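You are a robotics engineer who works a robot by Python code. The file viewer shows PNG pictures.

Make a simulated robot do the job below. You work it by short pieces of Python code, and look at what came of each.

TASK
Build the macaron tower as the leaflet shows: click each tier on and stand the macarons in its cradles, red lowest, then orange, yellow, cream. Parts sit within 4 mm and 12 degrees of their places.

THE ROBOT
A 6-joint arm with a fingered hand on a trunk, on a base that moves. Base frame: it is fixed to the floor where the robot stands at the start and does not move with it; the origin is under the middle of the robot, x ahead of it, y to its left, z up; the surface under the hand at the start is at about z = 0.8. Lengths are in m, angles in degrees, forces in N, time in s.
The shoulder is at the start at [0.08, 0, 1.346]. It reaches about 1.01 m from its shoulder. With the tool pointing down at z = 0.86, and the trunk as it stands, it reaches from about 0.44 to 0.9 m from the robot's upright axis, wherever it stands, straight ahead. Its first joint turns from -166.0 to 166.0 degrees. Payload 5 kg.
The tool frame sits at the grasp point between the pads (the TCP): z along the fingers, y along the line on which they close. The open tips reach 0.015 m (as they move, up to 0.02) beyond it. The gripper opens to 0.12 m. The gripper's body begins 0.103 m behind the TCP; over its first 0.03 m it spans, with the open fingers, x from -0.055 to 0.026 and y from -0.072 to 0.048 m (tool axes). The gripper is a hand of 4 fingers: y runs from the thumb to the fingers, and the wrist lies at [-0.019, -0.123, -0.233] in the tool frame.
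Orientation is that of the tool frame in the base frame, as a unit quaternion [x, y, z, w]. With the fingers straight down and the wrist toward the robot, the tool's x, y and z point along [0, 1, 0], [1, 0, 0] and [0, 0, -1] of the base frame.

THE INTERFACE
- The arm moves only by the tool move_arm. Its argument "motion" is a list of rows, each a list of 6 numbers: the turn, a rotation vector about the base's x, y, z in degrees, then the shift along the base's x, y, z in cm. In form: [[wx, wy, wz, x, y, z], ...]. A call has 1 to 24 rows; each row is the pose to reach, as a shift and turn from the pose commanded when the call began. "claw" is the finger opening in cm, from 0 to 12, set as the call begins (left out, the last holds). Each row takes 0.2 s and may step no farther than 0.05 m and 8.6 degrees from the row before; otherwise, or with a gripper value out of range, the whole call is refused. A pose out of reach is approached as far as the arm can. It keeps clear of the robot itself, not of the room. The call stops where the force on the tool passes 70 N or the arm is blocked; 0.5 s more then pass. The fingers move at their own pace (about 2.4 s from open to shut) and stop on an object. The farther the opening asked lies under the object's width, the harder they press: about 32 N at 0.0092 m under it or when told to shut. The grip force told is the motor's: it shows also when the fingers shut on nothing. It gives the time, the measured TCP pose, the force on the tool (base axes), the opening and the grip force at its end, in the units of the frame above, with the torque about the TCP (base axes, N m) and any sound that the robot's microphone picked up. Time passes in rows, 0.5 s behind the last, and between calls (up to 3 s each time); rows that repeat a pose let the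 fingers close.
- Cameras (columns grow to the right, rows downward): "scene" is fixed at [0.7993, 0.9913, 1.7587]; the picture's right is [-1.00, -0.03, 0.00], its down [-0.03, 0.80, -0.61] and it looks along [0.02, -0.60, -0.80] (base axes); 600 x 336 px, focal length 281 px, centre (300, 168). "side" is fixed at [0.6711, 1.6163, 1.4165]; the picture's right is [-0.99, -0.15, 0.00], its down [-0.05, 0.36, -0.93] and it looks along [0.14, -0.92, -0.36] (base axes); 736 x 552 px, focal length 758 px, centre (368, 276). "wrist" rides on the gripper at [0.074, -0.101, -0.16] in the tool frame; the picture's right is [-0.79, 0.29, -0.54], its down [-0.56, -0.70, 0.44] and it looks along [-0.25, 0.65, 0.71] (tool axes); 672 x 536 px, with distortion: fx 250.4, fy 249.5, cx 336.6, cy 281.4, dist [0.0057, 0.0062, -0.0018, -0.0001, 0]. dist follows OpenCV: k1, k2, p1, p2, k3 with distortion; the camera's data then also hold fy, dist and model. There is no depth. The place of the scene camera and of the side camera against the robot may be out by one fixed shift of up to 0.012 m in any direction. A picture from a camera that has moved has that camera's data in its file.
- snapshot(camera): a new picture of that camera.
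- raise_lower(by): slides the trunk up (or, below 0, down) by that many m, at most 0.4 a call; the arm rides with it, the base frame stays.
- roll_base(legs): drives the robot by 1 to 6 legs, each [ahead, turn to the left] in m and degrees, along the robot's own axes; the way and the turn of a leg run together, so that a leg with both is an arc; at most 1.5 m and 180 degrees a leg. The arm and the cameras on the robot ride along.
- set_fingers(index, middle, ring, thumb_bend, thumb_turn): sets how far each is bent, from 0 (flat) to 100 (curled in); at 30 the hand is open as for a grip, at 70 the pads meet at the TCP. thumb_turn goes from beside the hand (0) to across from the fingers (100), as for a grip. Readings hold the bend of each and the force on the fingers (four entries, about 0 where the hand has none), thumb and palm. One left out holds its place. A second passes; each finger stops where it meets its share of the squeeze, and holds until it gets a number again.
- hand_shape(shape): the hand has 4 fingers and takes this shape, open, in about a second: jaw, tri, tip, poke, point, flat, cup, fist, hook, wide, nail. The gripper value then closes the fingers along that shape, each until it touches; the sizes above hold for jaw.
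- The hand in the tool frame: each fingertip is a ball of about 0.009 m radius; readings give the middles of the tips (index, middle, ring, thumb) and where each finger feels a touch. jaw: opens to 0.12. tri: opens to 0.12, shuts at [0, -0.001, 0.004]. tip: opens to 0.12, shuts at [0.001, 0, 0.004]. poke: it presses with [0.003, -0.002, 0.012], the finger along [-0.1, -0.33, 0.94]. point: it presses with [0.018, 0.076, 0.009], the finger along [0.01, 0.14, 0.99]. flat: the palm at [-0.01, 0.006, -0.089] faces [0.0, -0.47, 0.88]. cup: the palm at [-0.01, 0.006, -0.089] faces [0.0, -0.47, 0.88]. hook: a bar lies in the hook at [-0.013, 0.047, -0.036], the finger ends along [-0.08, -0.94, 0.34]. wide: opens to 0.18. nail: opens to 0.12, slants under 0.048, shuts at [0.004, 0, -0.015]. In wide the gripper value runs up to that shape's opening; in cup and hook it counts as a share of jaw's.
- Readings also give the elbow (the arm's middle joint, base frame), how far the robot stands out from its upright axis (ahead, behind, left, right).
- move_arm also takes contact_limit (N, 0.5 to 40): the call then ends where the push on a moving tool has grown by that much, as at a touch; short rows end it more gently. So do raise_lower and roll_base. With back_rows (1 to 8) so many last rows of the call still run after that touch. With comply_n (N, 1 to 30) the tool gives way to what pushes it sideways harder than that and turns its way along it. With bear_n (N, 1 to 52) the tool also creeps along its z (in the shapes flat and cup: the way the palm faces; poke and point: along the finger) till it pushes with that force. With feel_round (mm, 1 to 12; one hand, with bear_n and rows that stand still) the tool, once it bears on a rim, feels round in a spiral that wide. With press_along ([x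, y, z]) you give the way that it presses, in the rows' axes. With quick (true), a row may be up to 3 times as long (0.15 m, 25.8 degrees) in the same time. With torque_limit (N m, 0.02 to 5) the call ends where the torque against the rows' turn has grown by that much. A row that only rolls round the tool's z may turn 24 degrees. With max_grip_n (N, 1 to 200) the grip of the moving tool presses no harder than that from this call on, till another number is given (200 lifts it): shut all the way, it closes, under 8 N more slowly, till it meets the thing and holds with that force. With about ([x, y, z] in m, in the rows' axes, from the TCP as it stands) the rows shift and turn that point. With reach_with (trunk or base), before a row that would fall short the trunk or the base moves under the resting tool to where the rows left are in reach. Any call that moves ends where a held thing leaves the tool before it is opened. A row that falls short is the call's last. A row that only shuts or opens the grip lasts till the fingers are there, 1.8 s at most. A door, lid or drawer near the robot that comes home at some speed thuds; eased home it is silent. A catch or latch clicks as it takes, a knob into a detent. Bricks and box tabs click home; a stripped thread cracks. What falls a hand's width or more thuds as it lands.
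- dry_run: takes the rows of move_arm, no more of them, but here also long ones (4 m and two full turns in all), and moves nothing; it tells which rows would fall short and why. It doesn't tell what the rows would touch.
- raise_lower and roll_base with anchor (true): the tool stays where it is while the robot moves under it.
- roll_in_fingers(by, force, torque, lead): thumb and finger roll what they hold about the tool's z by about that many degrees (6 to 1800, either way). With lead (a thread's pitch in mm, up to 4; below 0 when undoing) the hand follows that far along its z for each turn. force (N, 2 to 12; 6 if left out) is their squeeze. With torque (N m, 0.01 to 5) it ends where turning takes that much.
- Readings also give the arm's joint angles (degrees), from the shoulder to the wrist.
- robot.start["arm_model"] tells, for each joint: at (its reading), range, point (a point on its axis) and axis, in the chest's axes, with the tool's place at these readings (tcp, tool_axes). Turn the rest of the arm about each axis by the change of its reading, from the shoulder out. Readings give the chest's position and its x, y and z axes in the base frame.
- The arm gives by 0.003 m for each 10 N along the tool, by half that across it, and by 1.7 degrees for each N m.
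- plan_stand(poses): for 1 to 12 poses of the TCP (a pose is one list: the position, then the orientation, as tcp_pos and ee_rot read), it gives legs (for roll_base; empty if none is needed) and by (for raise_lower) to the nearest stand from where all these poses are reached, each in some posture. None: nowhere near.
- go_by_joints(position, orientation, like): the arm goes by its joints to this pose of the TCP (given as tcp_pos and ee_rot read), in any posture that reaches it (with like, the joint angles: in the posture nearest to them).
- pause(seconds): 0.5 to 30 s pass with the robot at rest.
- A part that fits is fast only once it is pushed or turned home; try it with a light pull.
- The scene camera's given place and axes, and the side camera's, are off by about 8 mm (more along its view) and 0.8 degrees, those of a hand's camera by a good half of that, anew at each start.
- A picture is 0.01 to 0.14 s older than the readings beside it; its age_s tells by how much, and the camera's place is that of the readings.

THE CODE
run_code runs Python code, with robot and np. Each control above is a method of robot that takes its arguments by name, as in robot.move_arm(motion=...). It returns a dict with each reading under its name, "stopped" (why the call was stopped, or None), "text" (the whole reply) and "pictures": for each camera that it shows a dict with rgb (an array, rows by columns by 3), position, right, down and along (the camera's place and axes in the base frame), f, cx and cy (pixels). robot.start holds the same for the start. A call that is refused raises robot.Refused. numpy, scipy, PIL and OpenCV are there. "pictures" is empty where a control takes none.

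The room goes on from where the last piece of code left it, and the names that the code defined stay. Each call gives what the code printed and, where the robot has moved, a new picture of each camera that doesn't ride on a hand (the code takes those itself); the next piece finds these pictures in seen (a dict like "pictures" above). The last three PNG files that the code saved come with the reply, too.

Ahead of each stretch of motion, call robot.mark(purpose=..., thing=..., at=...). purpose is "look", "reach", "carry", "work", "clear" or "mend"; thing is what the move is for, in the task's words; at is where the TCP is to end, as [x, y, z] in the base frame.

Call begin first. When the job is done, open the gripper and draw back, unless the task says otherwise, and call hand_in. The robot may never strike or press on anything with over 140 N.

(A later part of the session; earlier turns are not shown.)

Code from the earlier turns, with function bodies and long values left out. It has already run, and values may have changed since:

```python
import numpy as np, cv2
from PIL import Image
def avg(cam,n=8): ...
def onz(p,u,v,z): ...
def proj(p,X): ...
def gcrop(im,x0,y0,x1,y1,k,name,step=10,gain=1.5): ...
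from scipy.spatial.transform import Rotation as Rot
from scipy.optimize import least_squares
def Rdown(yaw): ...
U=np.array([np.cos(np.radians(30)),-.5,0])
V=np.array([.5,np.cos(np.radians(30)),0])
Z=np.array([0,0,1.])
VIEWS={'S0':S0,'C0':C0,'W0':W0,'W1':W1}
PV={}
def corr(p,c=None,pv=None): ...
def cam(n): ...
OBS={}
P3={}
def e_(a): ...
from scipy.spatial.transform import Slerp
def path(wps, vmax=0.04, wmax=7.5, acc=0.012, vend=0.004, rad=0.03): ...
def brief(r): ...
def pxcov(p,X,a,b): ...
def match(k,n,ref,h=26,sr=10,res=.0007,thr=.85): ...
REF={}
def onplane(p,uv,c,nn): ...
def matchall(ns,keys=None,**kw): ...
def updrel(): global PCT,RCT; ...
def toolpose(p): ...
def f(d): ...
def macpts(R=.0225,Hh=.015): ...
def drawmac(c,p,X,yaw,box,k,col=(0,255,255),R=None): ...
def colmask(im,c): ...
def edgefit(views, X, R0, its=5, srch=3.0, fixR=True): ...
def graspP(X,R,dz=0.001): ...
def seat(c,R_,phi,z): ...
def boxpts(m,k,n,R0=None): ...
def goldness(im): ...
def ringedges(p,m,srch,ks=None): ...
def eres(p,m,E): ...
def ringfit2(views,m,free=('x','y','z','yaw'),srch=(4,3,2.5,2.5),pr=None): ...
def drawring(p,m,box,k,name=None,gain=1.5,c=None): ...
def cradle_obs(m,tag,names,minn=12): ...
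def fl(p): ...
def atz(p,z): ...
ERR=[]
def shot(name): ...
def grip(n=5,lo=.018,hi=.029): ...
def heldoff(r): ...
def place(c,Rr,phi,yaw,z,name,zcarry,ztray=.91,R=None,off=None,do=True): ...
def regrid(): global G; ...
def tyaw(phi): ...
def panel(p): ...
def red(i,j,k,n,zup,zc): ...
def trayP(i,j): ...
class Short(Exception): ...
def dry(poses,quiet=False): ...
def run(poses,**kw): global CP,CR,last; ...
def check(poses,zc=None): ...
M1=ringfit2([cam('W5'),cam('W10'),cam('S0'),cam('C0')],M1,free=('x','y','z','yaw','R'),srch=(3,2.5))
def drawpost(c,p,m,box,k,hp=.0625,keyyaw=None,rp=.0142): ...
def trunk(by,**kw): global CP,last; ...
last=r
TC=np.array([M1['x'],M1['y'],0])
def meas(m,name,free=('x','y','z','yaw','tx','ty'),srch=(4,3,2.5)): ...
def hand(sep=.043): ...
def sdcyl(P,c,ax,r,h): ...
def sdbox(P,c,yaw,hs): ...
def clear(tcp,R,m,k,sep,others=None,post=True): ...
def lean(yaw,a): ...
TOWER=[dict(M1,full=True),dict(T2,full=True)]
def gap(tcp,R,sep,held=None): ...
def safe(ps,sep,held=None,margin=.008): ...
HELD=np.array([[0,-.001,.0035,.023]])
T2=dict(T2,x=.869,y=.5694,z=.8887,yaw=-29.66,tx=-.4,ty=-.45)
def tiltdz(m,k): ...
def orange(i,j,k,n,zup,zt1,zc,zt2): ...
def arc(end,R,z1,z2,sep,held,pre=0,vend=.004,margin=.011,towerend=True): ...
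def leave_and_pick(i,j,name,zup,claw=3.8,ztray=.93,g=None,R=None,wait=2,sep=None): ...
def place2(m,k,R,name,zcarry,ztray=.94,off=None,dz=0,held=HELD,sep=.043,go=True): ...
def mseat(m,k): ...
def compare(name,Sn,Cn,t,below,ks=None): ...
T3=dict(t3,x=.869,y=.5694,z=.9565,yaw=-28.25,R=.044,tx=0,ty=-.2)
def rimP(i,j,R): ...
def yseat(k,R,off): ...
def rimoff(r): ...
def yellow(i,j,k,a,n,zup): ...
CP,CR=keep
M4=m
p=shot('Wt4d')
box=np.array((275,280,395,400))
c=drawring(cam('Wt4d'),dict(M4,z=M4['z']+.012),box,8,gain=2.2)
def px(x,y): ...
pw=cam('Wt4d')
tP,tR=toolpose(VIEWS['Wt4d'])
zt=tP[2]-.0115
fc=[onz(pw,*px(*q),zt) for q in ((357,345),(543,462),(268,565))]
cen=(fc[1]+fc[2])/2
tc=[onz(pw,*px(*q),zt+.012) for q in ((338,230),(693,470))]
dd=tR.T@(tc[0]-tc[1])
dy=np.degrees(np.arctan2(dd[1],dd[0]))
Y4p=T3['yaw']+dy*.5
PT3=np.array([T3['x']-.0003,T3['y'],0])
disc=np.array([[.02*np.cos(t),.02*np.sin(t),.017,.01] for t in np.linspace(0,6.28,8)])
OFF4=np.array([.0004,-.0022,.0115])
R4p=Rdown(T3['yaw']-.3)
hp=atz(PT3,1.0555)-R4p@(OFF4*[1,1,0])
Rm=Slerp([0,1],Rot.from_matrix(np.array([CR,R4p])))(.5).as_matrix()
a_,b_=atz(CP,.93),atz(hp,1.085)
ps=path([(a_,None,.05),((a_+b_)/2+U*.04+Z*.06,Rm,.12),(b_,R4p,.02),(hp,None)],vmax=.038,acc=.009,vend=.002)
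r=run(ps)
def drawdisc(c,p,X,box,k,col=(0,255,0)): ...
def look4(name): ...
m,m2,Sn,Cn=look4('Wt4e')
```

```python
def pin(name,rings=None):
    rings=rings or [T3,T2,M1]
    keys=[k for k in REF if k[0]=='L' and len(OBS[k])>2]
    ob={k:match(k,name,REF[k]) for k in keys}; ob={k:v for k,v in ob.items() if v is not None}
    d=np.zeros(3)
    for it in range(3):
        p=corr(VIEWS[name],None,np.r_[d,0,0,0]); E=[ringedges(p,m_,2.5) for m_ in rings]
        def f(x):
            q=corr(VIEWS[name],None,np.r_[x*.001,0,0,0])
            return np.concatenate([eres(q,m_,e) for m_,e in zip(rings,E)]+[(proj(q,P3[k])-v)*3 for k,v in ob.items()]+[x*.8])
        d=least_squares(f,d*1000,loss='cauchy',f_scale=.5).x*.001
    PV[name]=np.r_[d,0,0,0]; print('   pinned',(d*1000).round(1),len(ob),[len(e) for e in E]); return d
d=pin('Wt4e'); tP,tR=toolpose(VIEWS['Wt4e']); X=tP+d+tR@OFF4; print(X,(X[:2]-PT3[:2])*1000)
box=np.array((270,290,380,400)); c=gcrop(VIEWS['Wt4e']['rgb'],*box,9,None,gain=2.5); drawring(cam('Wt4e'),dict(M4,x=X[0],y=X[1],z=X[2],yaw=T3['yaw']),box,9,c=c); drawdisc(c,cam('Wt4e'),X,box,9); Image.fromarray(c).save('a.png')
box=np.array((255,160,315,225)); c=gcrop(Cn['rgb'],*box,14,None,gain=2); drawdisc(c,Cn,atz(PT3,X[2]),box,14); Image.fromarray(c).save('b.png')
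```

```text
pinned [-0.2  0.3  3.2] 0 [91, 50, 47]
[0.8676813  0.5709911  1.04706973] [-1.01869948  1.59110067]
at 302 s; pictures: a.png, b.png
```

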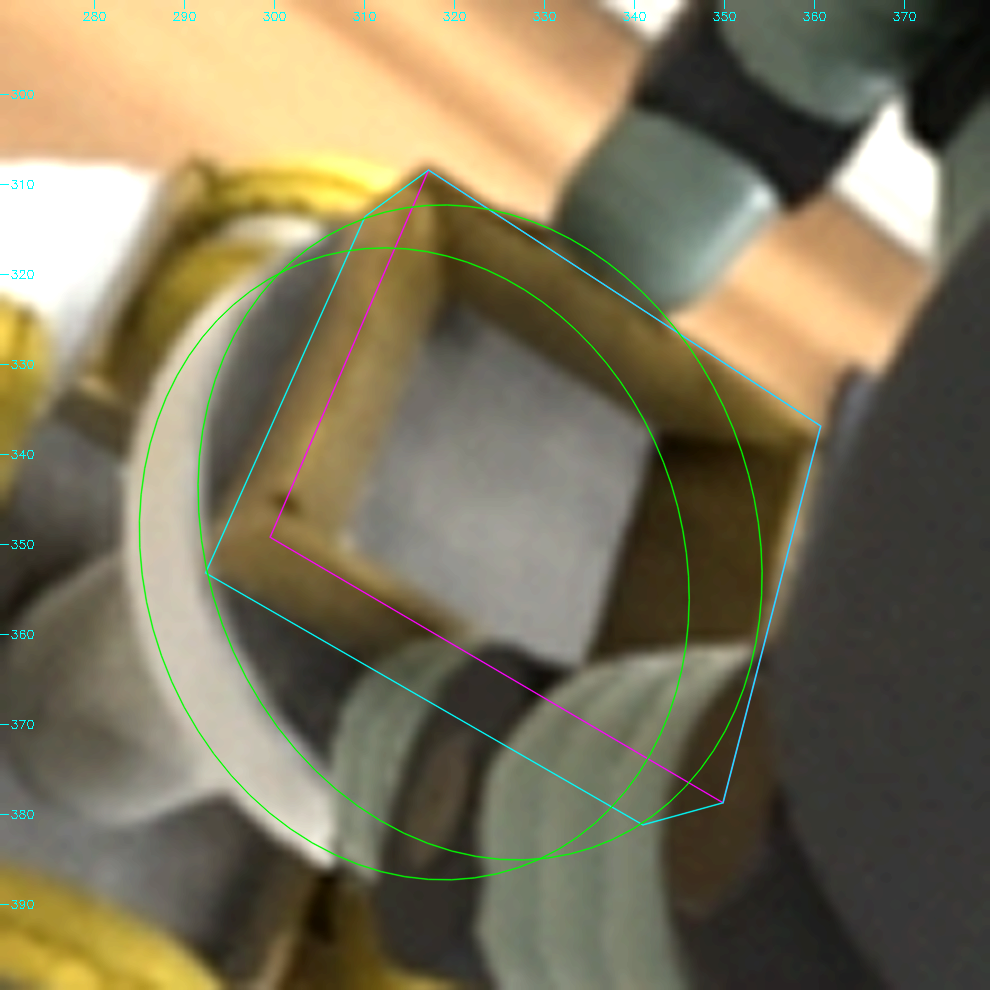

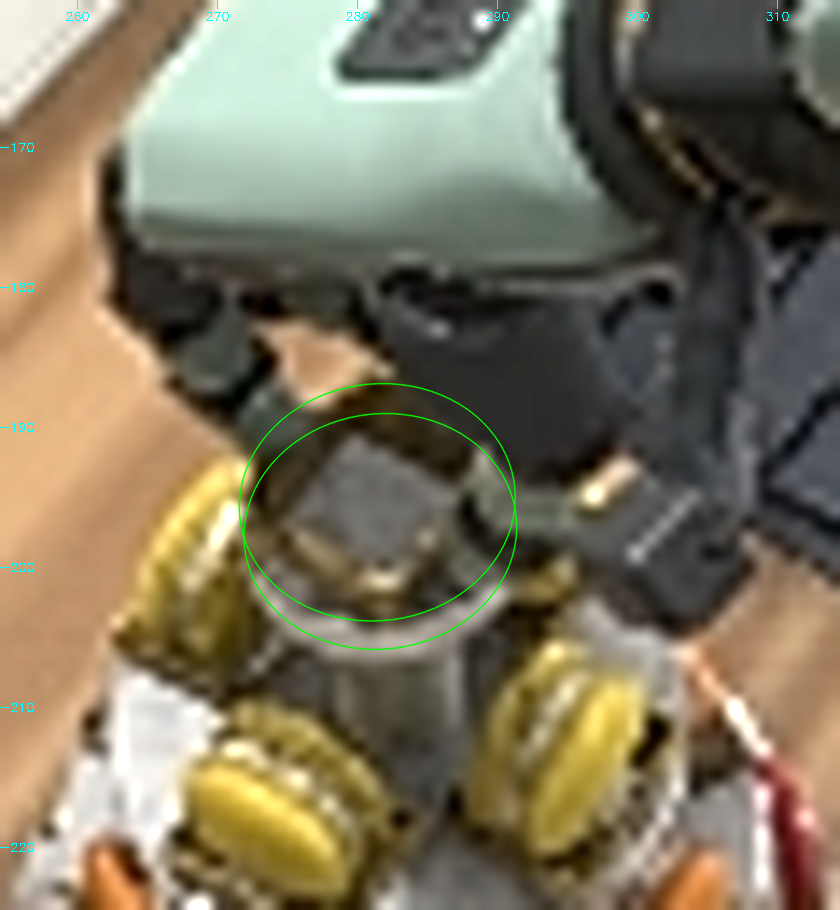

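```python
c1=CP+np.array([0,-.0007,0]); R1=CR.copy(); z0=last['tcp_pos'][2]
robot.mark(purpose='work',thing='click the top tier onto the third',at=fl(c1-Z*.013))
r=run([(c1-Z*d,R1) for d in (.002,.004,.006,.008,.010,.012,.014,.016,.018,.02)],contact_limit=8); brief(r); print(r['fingertips'],z0-r['tcp_pos'][2])
m,m2,Sn,Cn=look4('Wt4f')
```

```text
t 304.1 stop stopped in row 10: the force on the tool changed by as much as was asked; the commanded pose now lies on the row's line, as far along as the tool got tcp [0.8716, 0.5667, 1.0434] err mm [0. 0. 0.] deg [0. 0. 0.] F [1.2, 0.2, 0.4] w 0.0328 gf 10.0 ff [9.8, 0.0, 0.0, 0.0, 9.2, 0.0]
    ['touch: [[-0.0002, 0.0281, 0.0151], -, -, [-0.0012, -0.0258, 0.0096]]', 'heard: snap', "stopped in row 10: the force on the tool changed by as much as was asked; the commanded pose now lies on the row's line, as far along as the tool got"]
[[0.0001, 0.0256, 0.0047], [-0.0119, -0.0028, -0.0694], [-0.0328, -0.0053, -0.0775], [0.0004, -0.0281, 0.0032]] 0.01419999999999999
   cam err mm [-1.5  1.1  0.4] deg [ 0.1  0.2 -0.1]
{'x': 0.8684, 'y': 0.5699} [85] [0.28]
   top by wrist [0.8684 0.5691 1.0323] rel [-0.  -0.8]
{'x': 0.8676, 'y': 0.5761, 'z': 1.0347} [28, 18] [0.32, 0.37]
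at 304 s; pictures: scene, side, a.png, b.png
```

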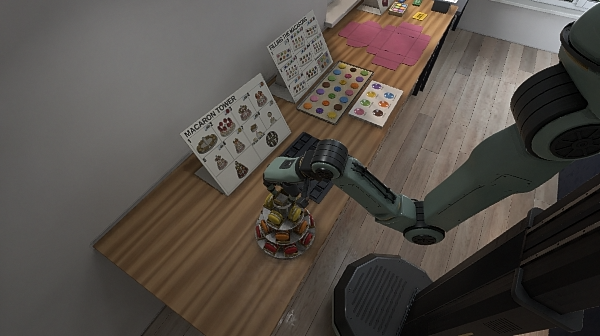

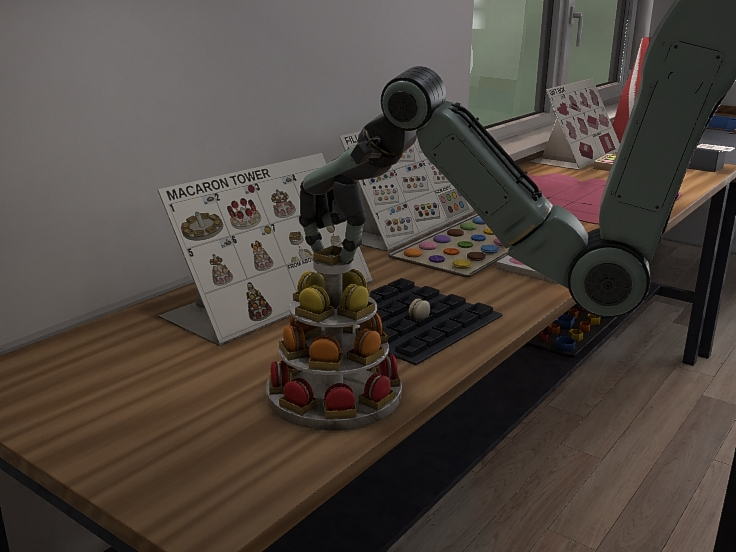

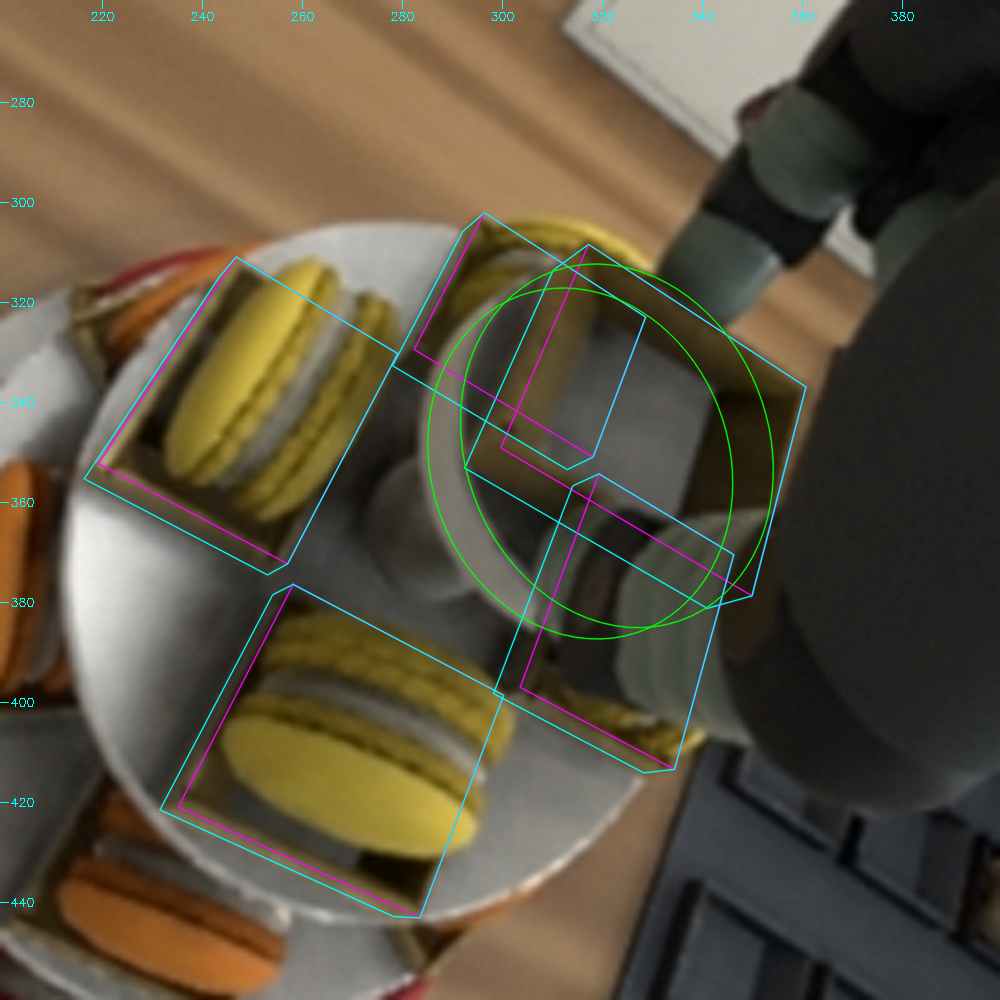

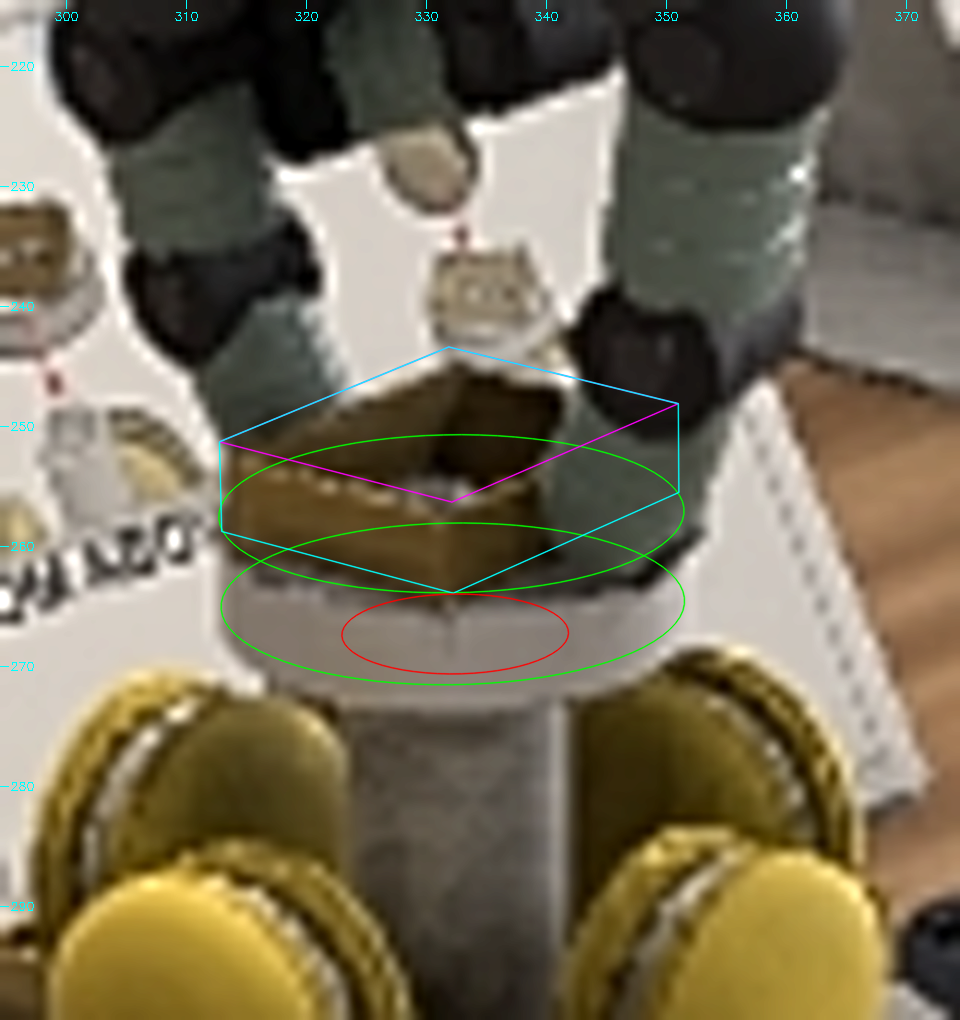

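```python
CP=np.array([c1[0],c1[1],1.0435]); CR=R1; c2=CP.copy(); S_before=Sn
robot.mark(purpose='work',thing='light pull to check the top tier',at=fl(c2+Z*.002))
r=run([(c2+Z*d,R1) for d in (.001,.0018,.002,.002,.002)]); brief(r)
Sn=corr(avg('side',6)); box=(300,235,365,290)
Image.fromarray(np.hstack([gcrop(S_before['rgb'],*box,10,None,gain=1.8),gcrop(Sn['rgb'],*box,10,None,gain=1.8)])).save('a.png')
```

```text
t 305.5 stop None tcp [0.8717, 0.5667, 1.0438] err mm [ 1.3 -0.6 -1.7] deg [-0.2 -0.1 -0.3] F [0.9, -0.7, -2.9] w 0.0325 gf 9.8 ff [6.8, 0.1, 0.0, 0.0, 6.9, 0.0]
    ['mean force: [0.41, 0.11, -2.0]', 'touch: [[-0.0002, 0.0286, 0.0155], -, -, [-0.0004, -0.0239, 0.008]]']
at 305 s; pictures: scene, side, a.png
```

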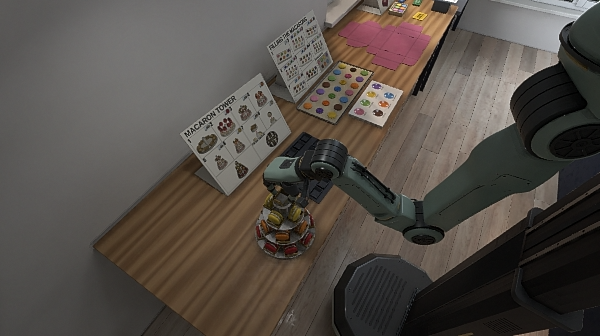

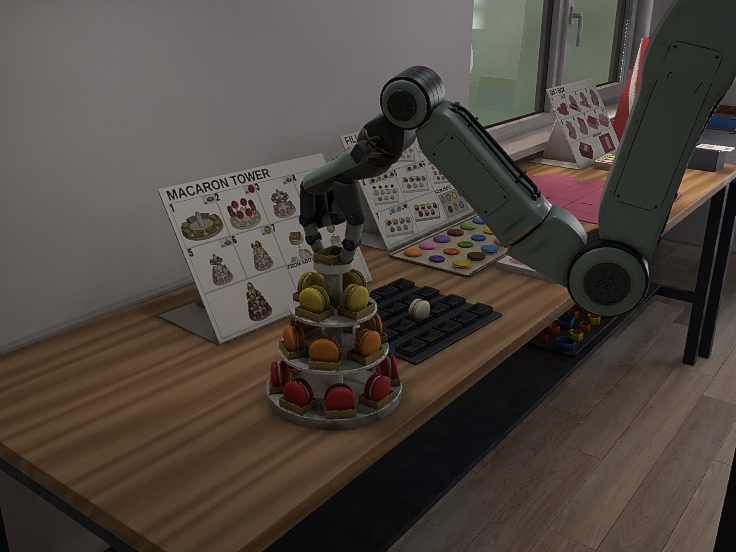

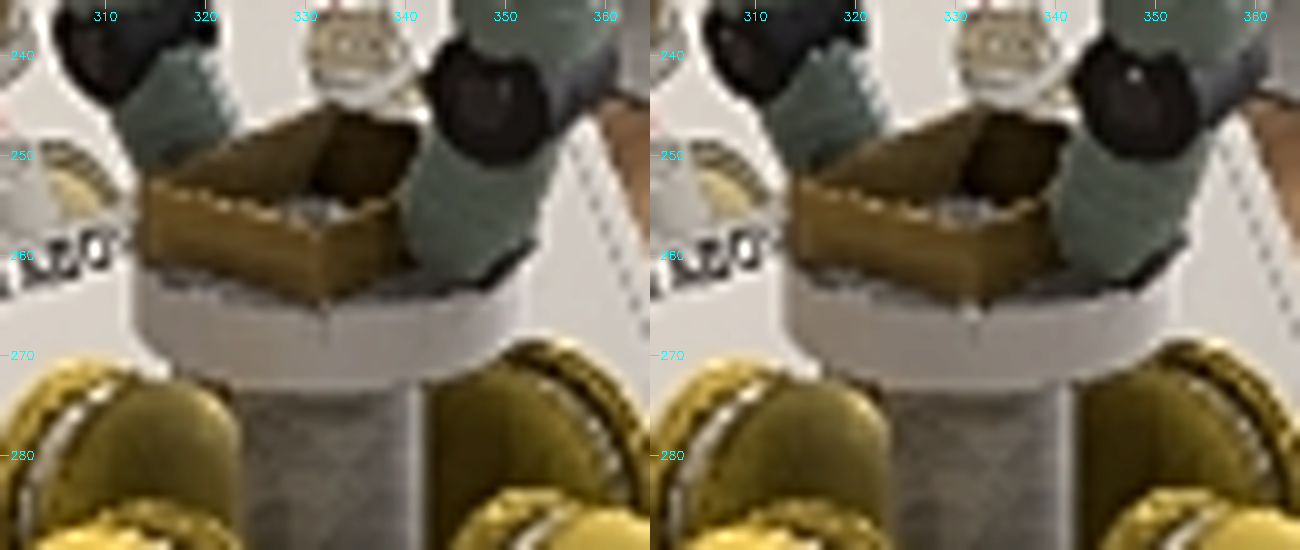

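```python
T4=dict(M4,x=PT3[0],y=PT3[1],z=1.0325,yaw=T3['yaw'],n=1,R=0.)
TOWER.append(dict(T4,R=.008,z=1.0))
ZG=.833; CP=CP+np.array([.0005,0,-.0003])
leave_and_pick(1,2,'cream macaron',1.08,claw=4.7,ztray=.97)
grip(); Image.fromarray(panel(shot('Wc'))).save('c.png')
Sn=corr(avg('side',8)); Cn=corr(avg('scene',8))
m=ringfit2([Sn,Cn],T4,free=('x','y','z','yaw'),srch=(3,2.5))
box=np.array((300,235,365,290)); c=drawring(Sn,T4,box,14,gain=1.6); Image.fromarray(c).save('a.png')
box=np.array((260,180,305,225)); c=drawring(Cn,T4,box,18,gain=1.4); drawdisc(c,Cn,np.array([T4['x'],T4['y'],T4['z']]),box,18); Image.fromarray(c).save('b.png')
```

```text
arc 1.08 0.985 18
t 310.1 stop None tcp [0.7557, 0.2833, 0.8336] err mm [-0.4 -0.6  0.6] deg [-0.1 -0.1 -0.1] F [0.3, -0.7, 0.3] w 0.0477 gf 0.1 ff [0.0, 0.0, 0.0, 0.0, 0.0, 0.0]
t 312.0 stop None tcp [0.756, 0.2832, 0.8341] err mm [-0.1 -0.7  1.1] deg [-0.2 -0.1 -0.1] F [1.4, -0.2, -0.2] w 0.0192 gf 4.8 ff [6.2, 0.0, 0.0, 0.1, 5.1, 0.0]
    ['mean force: [0.12, -0.34, 0.58]', 'touch: [[0.0009, 0.0129, 0.0058], -, -, [0.0004, -0.0163, 0.0041]]']
   cam err mm [-1.1  1.1  0.7] deg [-0.1 -0.1 -0.2]
{'x': 0.8679, 'y': 0.5698, 'z': 1.0327, 'yaw': -27.2656} [55, 11] [0.24, 0.1]
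at 312 s; pictures: scene, side, c.png, a.png, b.png
```

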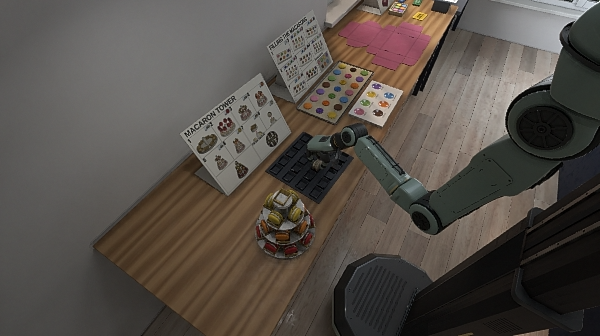

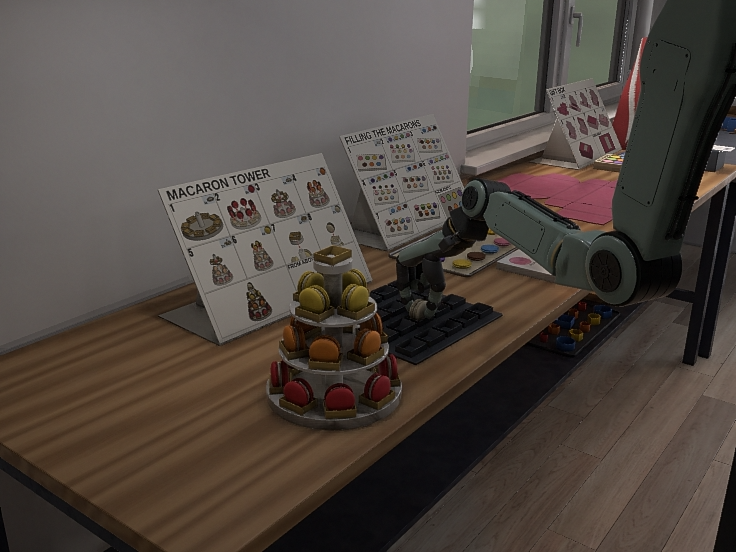

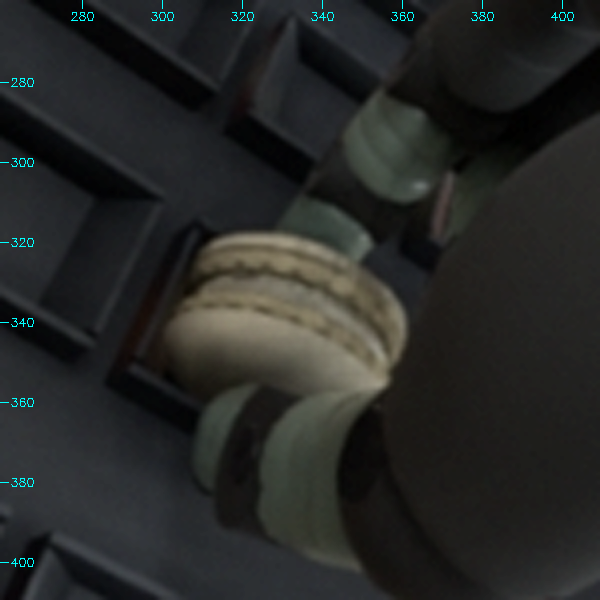

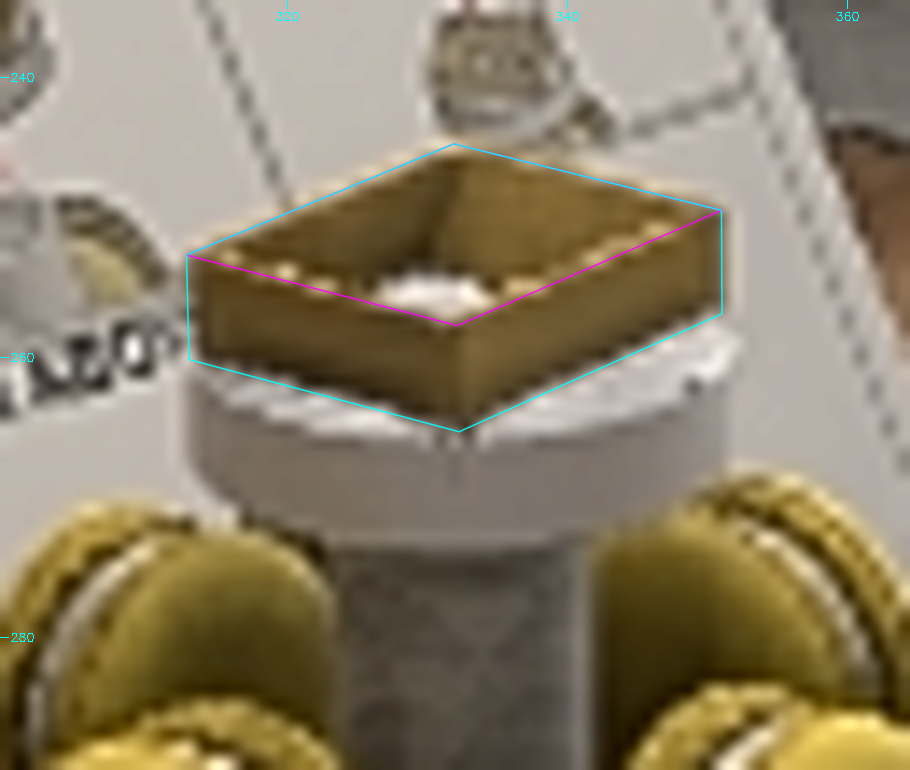

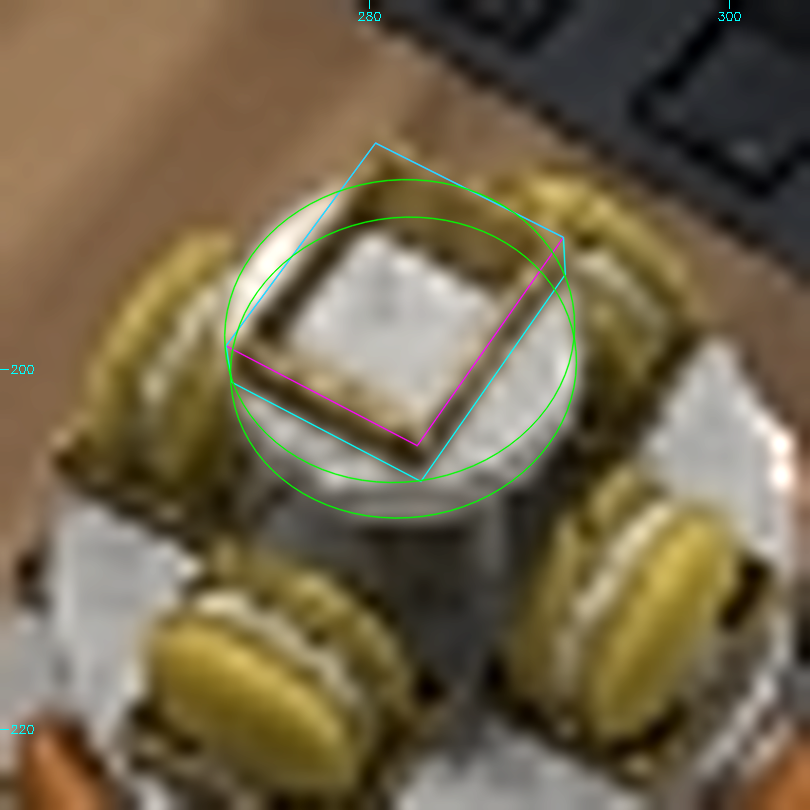

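```python
print(heldoff(last), U, V)
print(list(VIEWS.keys())[-10:])
```

```text
[ 0.0003 -0.0022  0.    ] [ 0.8660254 -0.5        0.       ] [0.5       0.8660254 0.       ]
['Wyp3', 'Wyg4', 'Wyp4', 'Wt4', 'Wt4b', 'Wt4c', 'Wt4d', 'Wt4e', 'Wt4f', 'Wc']
at 312 s; pictures: none, as the robot has not moved
```

```python
T4.update(x=.8682,y=.5696,z=1.0327,yaw=-27.8)
R4=Rdown(-27.8)
off=heldoff(last)+[0,0,.001]
sp4=np.array([T4['x'],T4['y'],T4['z']+.023])-R4@off
print(sp4)
ps=path([(atz(CP,1.075),None,.06),(atz(sp4,1.115),R4,.035),(sp4+Z*.016,None)],vend=.004)
print(len(ps)); print(np.array([p for p,_ in ps]).round(3))
print(safe(ps,.043,HELD), check(ps+[(sp4,R4)][:1]) if len(ps)<24 else check(ps))
```

```text
[0.87000616 0.56830858 1.0567    ]
18
[[0.756 0.284 0.842]
 [0.756 0.284 0.862]
 [0.756 0.284 0.894]
 [0.756 0.284 0.934]
 [0.756 0.284 0.973]
 [0.756 0.284 1.012]
 [0.759 0.291 1.051]
 [0.769 0.317 1.077]
 [0.784 0.353 1.085]
 [0.798 0.389 1.09 ]
 [0.813 0.426 1.095]
 [0.827 0.462 1.1  ]
 [0.842 0.498 1.105]
 [0.855 0.531 1.11 ]
 [0.865 0.557 1.11 ]
 [0.87  0.568 1.095]
 [0.87  0.568 1.08 ]
 [0.87  0.568 1.073]]
   gaps mm {'post2': 49, 'ring3': 29}
True True
at 312 s; pictures: scene, side
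```

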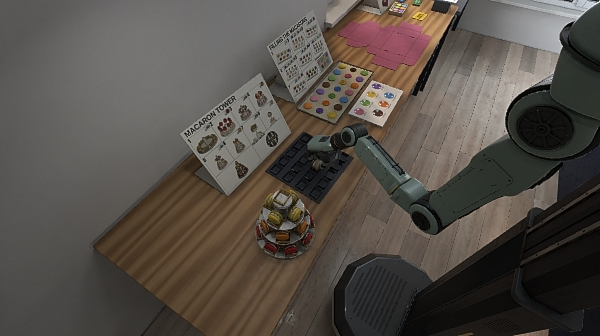

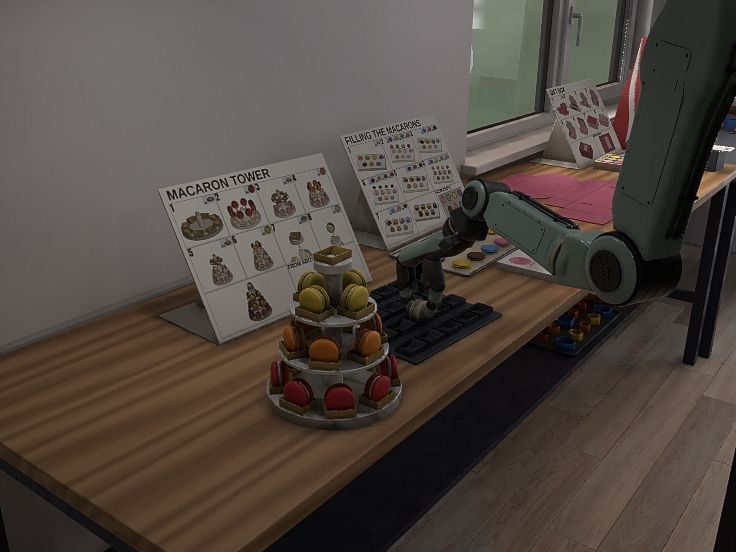

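```python
robot.mark(purpose='carry',thing='cream macaron',at=fl(sp4))
r=run(ps); brief(r)
print(heldoff(last))
Wc2=shot('Wcp')
Sn=corr(avg('side',8)); Cn=corr(avg('scene',8))
Xm=CP+R4@off
c=gcrop(Sn['rgb'],285,190,385,290,8,None,step=20,gain=1.8)
box=np.array([285,190,385,290])
drawring(Sn,T4,box,8,c=c); drawmac(c,Sn,Xm,-27.8,box,8,col=(0,255,0))
Image.fromarray(c).save('a.png')
pw=cam('Wcp'); uv=proj(pw,Xm[None])[0]; print(uv)
box=np.array([int(uv[0])-75,int(uv[1])-65,int(uv[0])+75,int(uv[1])+85])
c=gcrop(pw['rgb'],*box,6,None,step=20,gain=1.5)
drawring(pw,T4,box,6,c=c); drawmac(c,pw,Xm,-27.8,box,6,col=(0,255,0))
Image.fromarray(c).save('b.png')
```

```text
t 316.0 stop None tcp [0.8677, 0.5675, 1.0738] err mm [-2.3 -0.8  1.1] deg [ 0.1  0.2 -0.2] F [-0.6, -0.2, -0.4] w 0.02 gf 4.6 ff [5.2, 0.1, 0.0, 0.0, 5.3, 0.0]
    ['touch: [[0.0011, 0.0116, 0.0054], -, -, [0.0006, -0.0173, 0.0037]]']
[ 0.0003 -0.0034  0.    ]
   cam err mm [-2.6 -0.6 -0.1] deg [ 0.1  0.3 -0.2]
[331.23930288 339.45217218]
at 316 s; pictures: scene, side, a.png, b.png
```

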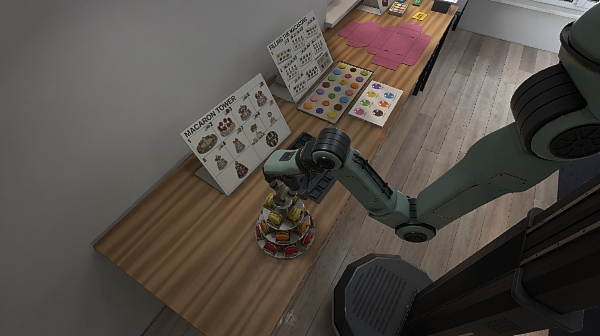

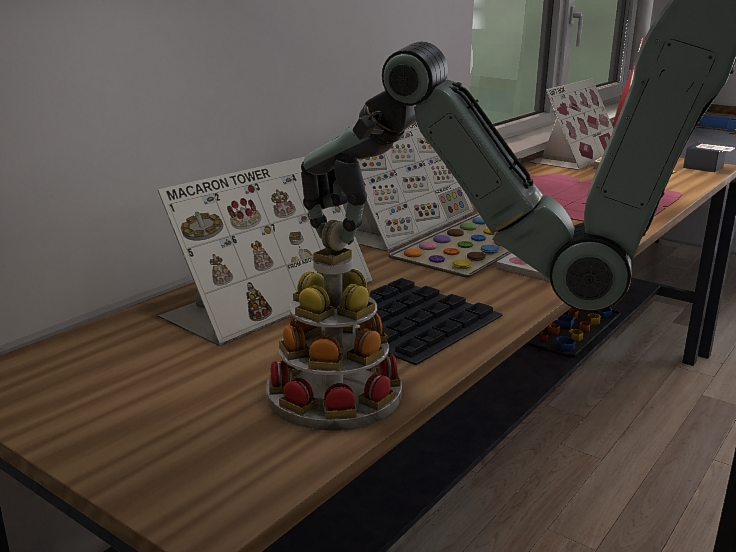

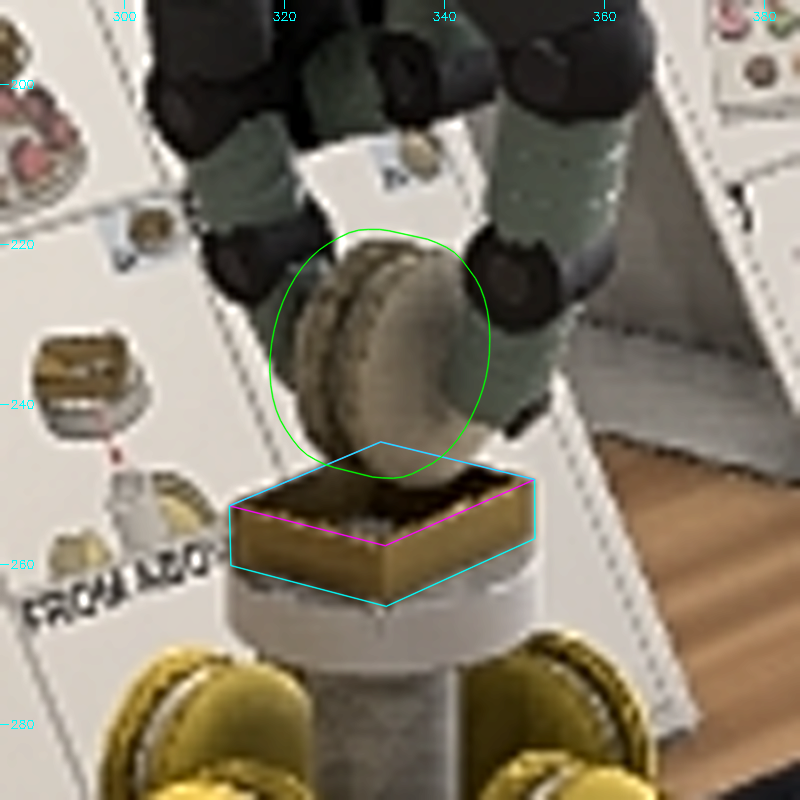

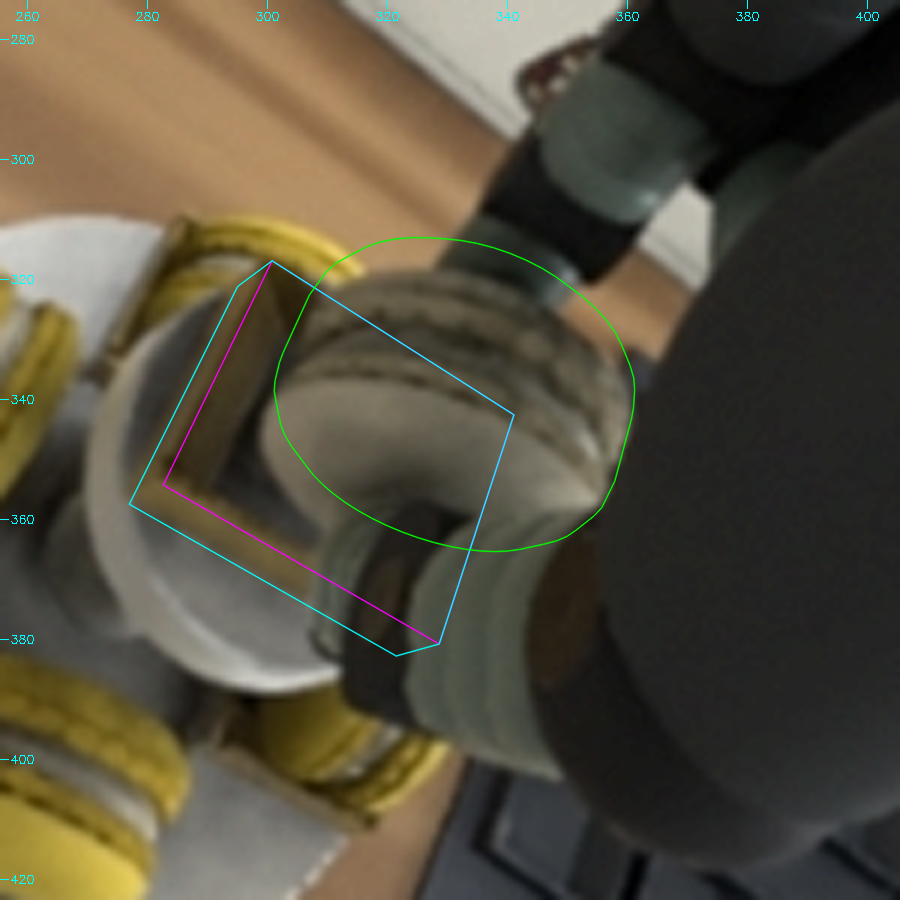

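```python
def show(Xm,names=('a.png','b.png'),pw=None):
    box=np.array([285,190,385,290])
    c=gcrop(Sn['rgb'],*box,8,None,step=20,gain=1.8)
    drawring(Sn,T4,box,8,c=c); drawmac(c,Sn,Xm,-27.8,box,8,col=(0,255,0))
    Image.fromarray(c).save(names[0])
    if pw is not None:
        uv=proj(pw,Xm[None])[0]
        box=np.array([int(uv[0])-75,int(uv[1])-65,int(uv[0])+75,int(uv[1])+85])
        c=gcrop(pw['rgb'],*box,6,None,step=20,gain=1.5)
        drawring(pw,T4,box,6,c=c); drawmac(c,pw,Xm,-27.8,box,6,col=(0,255,0))
        Image.fromarray(c).save(names[1])
Xm2=CP+ERR[-1]+R4@(heldoff(last)+[0,0,.003])
print(Xm2, Xm2-np.array([T4['x'],T4['y'],T4['z']+.0225]))
show(Xm2,pw=cam('Wcp'))
```

```text
[0.86452577 0.56960396 1.06960144] [-3.67423309e-03  3.96467708e-06  1.44014393e-02]
at 316 s; pictures: a.png, b.png
```

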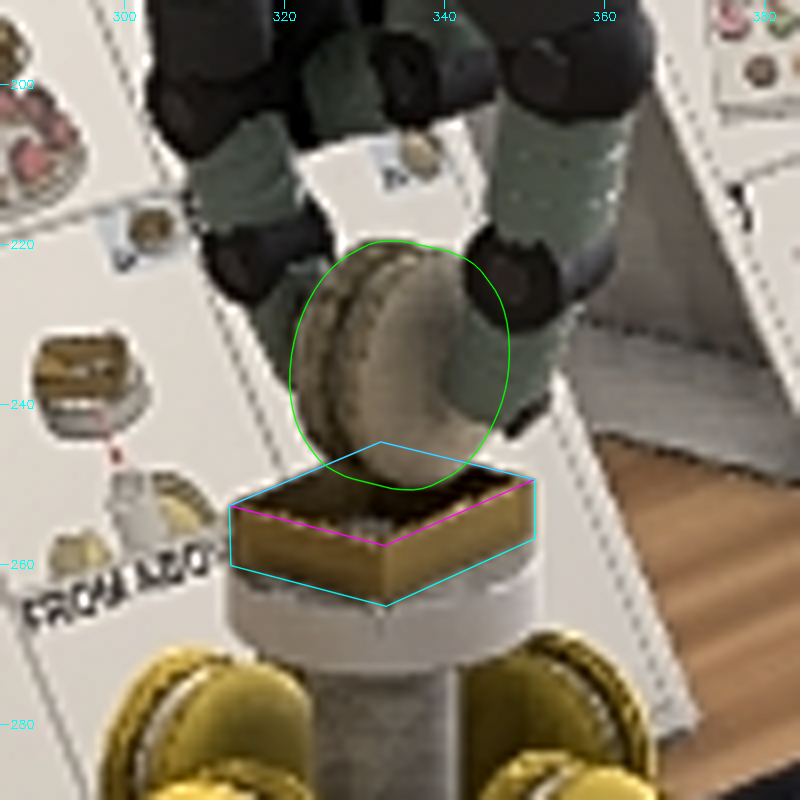

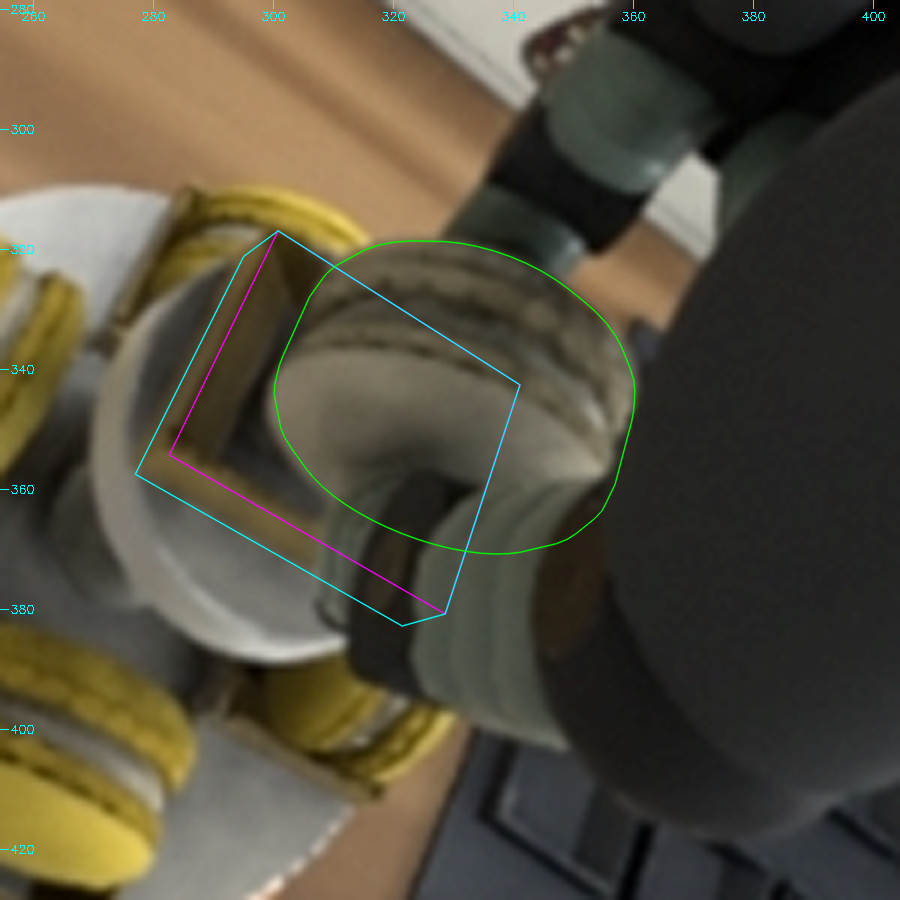

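```python
tgt=CP+[.0039,-.0002,-.0142]
robot.mark(purpose='carry',thing='cream macaron',at=fl(tgt))
p0=CP.copy()
ps=[(p0+[.0025,-.0001,-.003],R4),(p0+[.0039,-.0002,-.007],R4),(p0+[.0039,-.0002,-.011],R4),(p0+[.0039,-.0002,-.013],R4),(tgt,R4),(tgt,R4)]
r=run(ps,contact_limit=3); brief(r); print(r['text'])
Wc3=shot('Wcp2'); Sn=corr(avg('side',8))
show(np.array([T4['x'],T4['y'],T4['z']+.0225]),pw=cam('Wcp2'))
```

```text
t 317.4 stop None tcp [0.873, 0.5673, 1.0581] err mm [-0.9 -0.8 -0.4] deg [ 0.   0.2 -0.2] F [-0.2, -0.4, 0.4] w 0.0209 gf 5.2 ff [5.7, 0.1, 0.0, 0.1, 5.8, 0.0]
    ['touch: [[0.0013, 0.0102, 0.0051], -, -, [0.0003, -0.0164, 0.0031]]']
time_s: 317.4
tcp_pos: [0.873, 0.5673, 1.0581]
ee_rot: [0.857, 0.515, -0.001, -0.001]
force: [-0.2, -0.4, 0.4]
torque: [0.0, -0.03, 0.0]
gripper_width: 0.0209
gripper_force: 5.2
shape: tip
bend: [63.0, 100.0, 100.0, 60.0, 100.0]
finger forces: [5.7, 0.1, 0.0, 0.1, 5.8, 0.0]
fingertips: [[0.0012, 0.0188, 0.0055], [-0.011, -0.0033, -0.0684], [-0.0326, -0.006, -0.0765], [-0.0009, -0.0249, 0.003]]
touch: [[0.0013, 0.0102, 0.0051], -, -, [0.0003, -0.0164, 0.0031]]
joint angles: [-22.8, 6.7, 0.0, 130.7, -11.3, -101.9, 12.8]
elbow: [0.5011, 0.648, 1.0658]
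joints allow a turn about the tool's z of: [40.0, -70.0]
trunk travel left (down, up): [-0.747, 0.093]
robot x, y, heading: [0.3505, 0.7016, -32.0]
stands out: [0.571, 0.296, 0.338, 0.338]
chest position: [0.3488, 0.7046, 1.4688]
chest axes: [[0.847, -0.5316, 0.0], [0.5316, 0.847, 0.0], [0.0, 0.0, 1.0]]
   cam err mm [-0.8 -0.4  0.6] deg [ 0.1  0.2 -0.2]
at 317 s; pictures: scene, side, a.png, b.png
```

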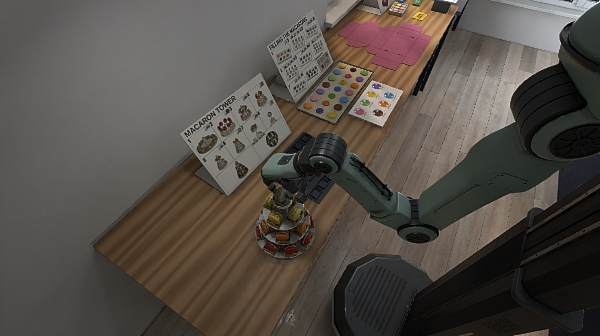

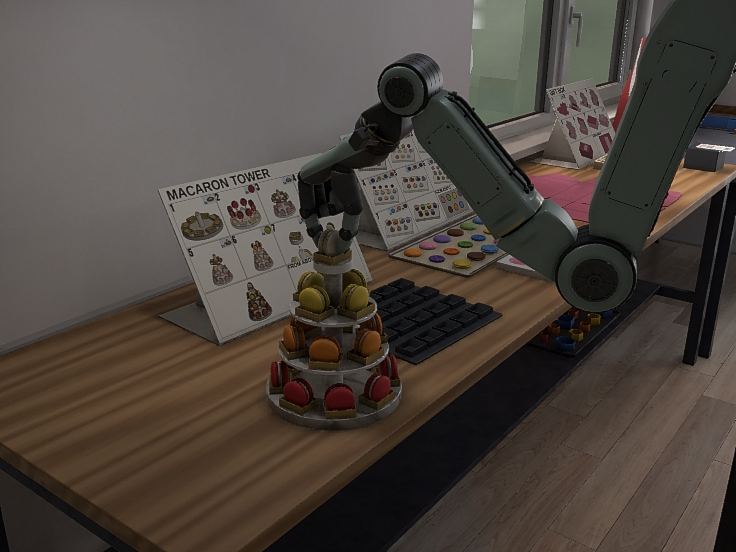

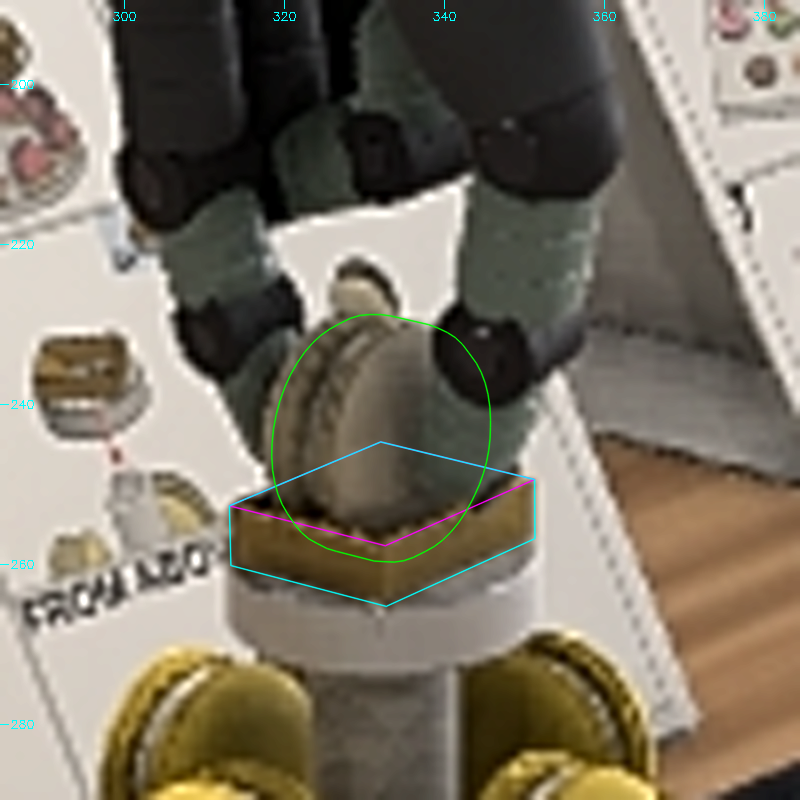

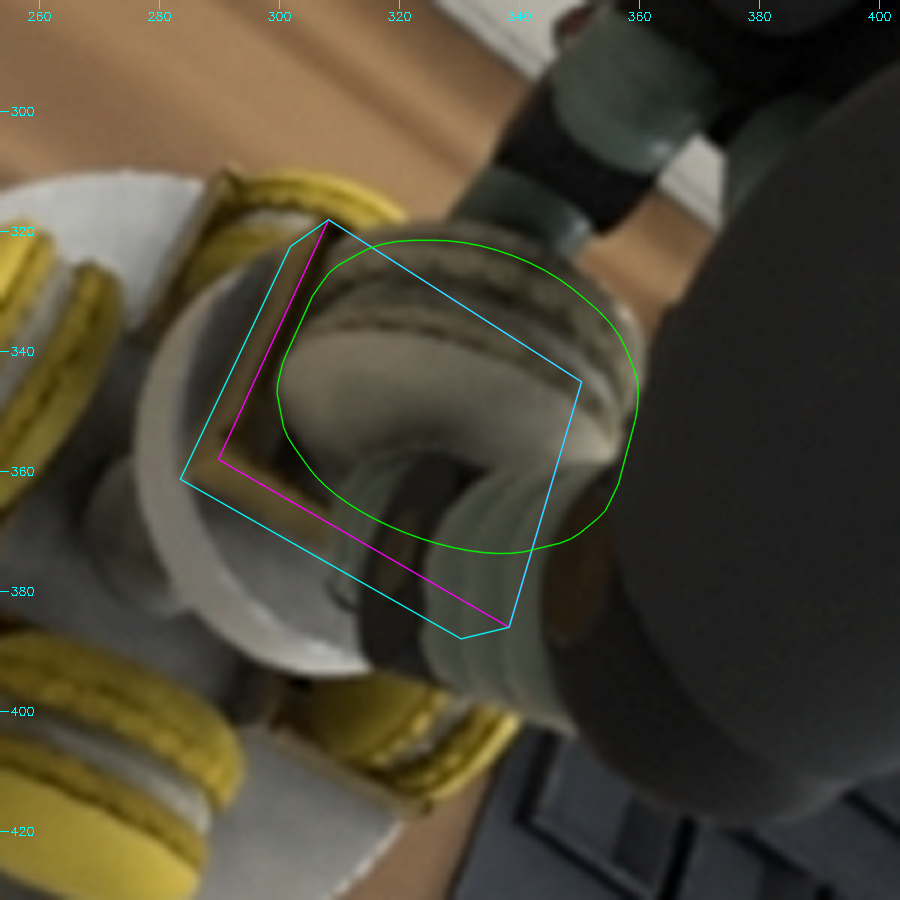

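```python
tgt=CP-.002*e_(-27.8)-Z*.0008
robot.mark(purpose='carry',thing='cream macaron',at=fl(tgt))
r=run([(tgt,R4),(tgt,R4)],contact_limit=3); brief(r)
Wc3=shot('Wcp3'); Sn=corr(avg('side',8))
show(np.array([T4['x'],T4['y'],T4['z']+.0225]),pw=cam('Wcp3'))
```

```text
t 318.1 stop None tcp [0.8703, 0.5679, 1.0575] err mm [-1.8 -1.1 -0.2] deg [ 0.   0.2 -0.2] F [0.3, -0.2, 1.1] w 0.021 gf 4.7 ff [5.8, 0.0, 0.1, 0.0, 5.5, 0.0]
    ['touch: [[0.0011, 0.0119, 0.0054], -, -, [0.0004, -0.0172, 0.003]]']
   cam err mm [-1.5  0.3  0.9] deg [ 0.1  0.2 -0.2]
at 318 s; pictures: scene, side, a.png, b.png
```

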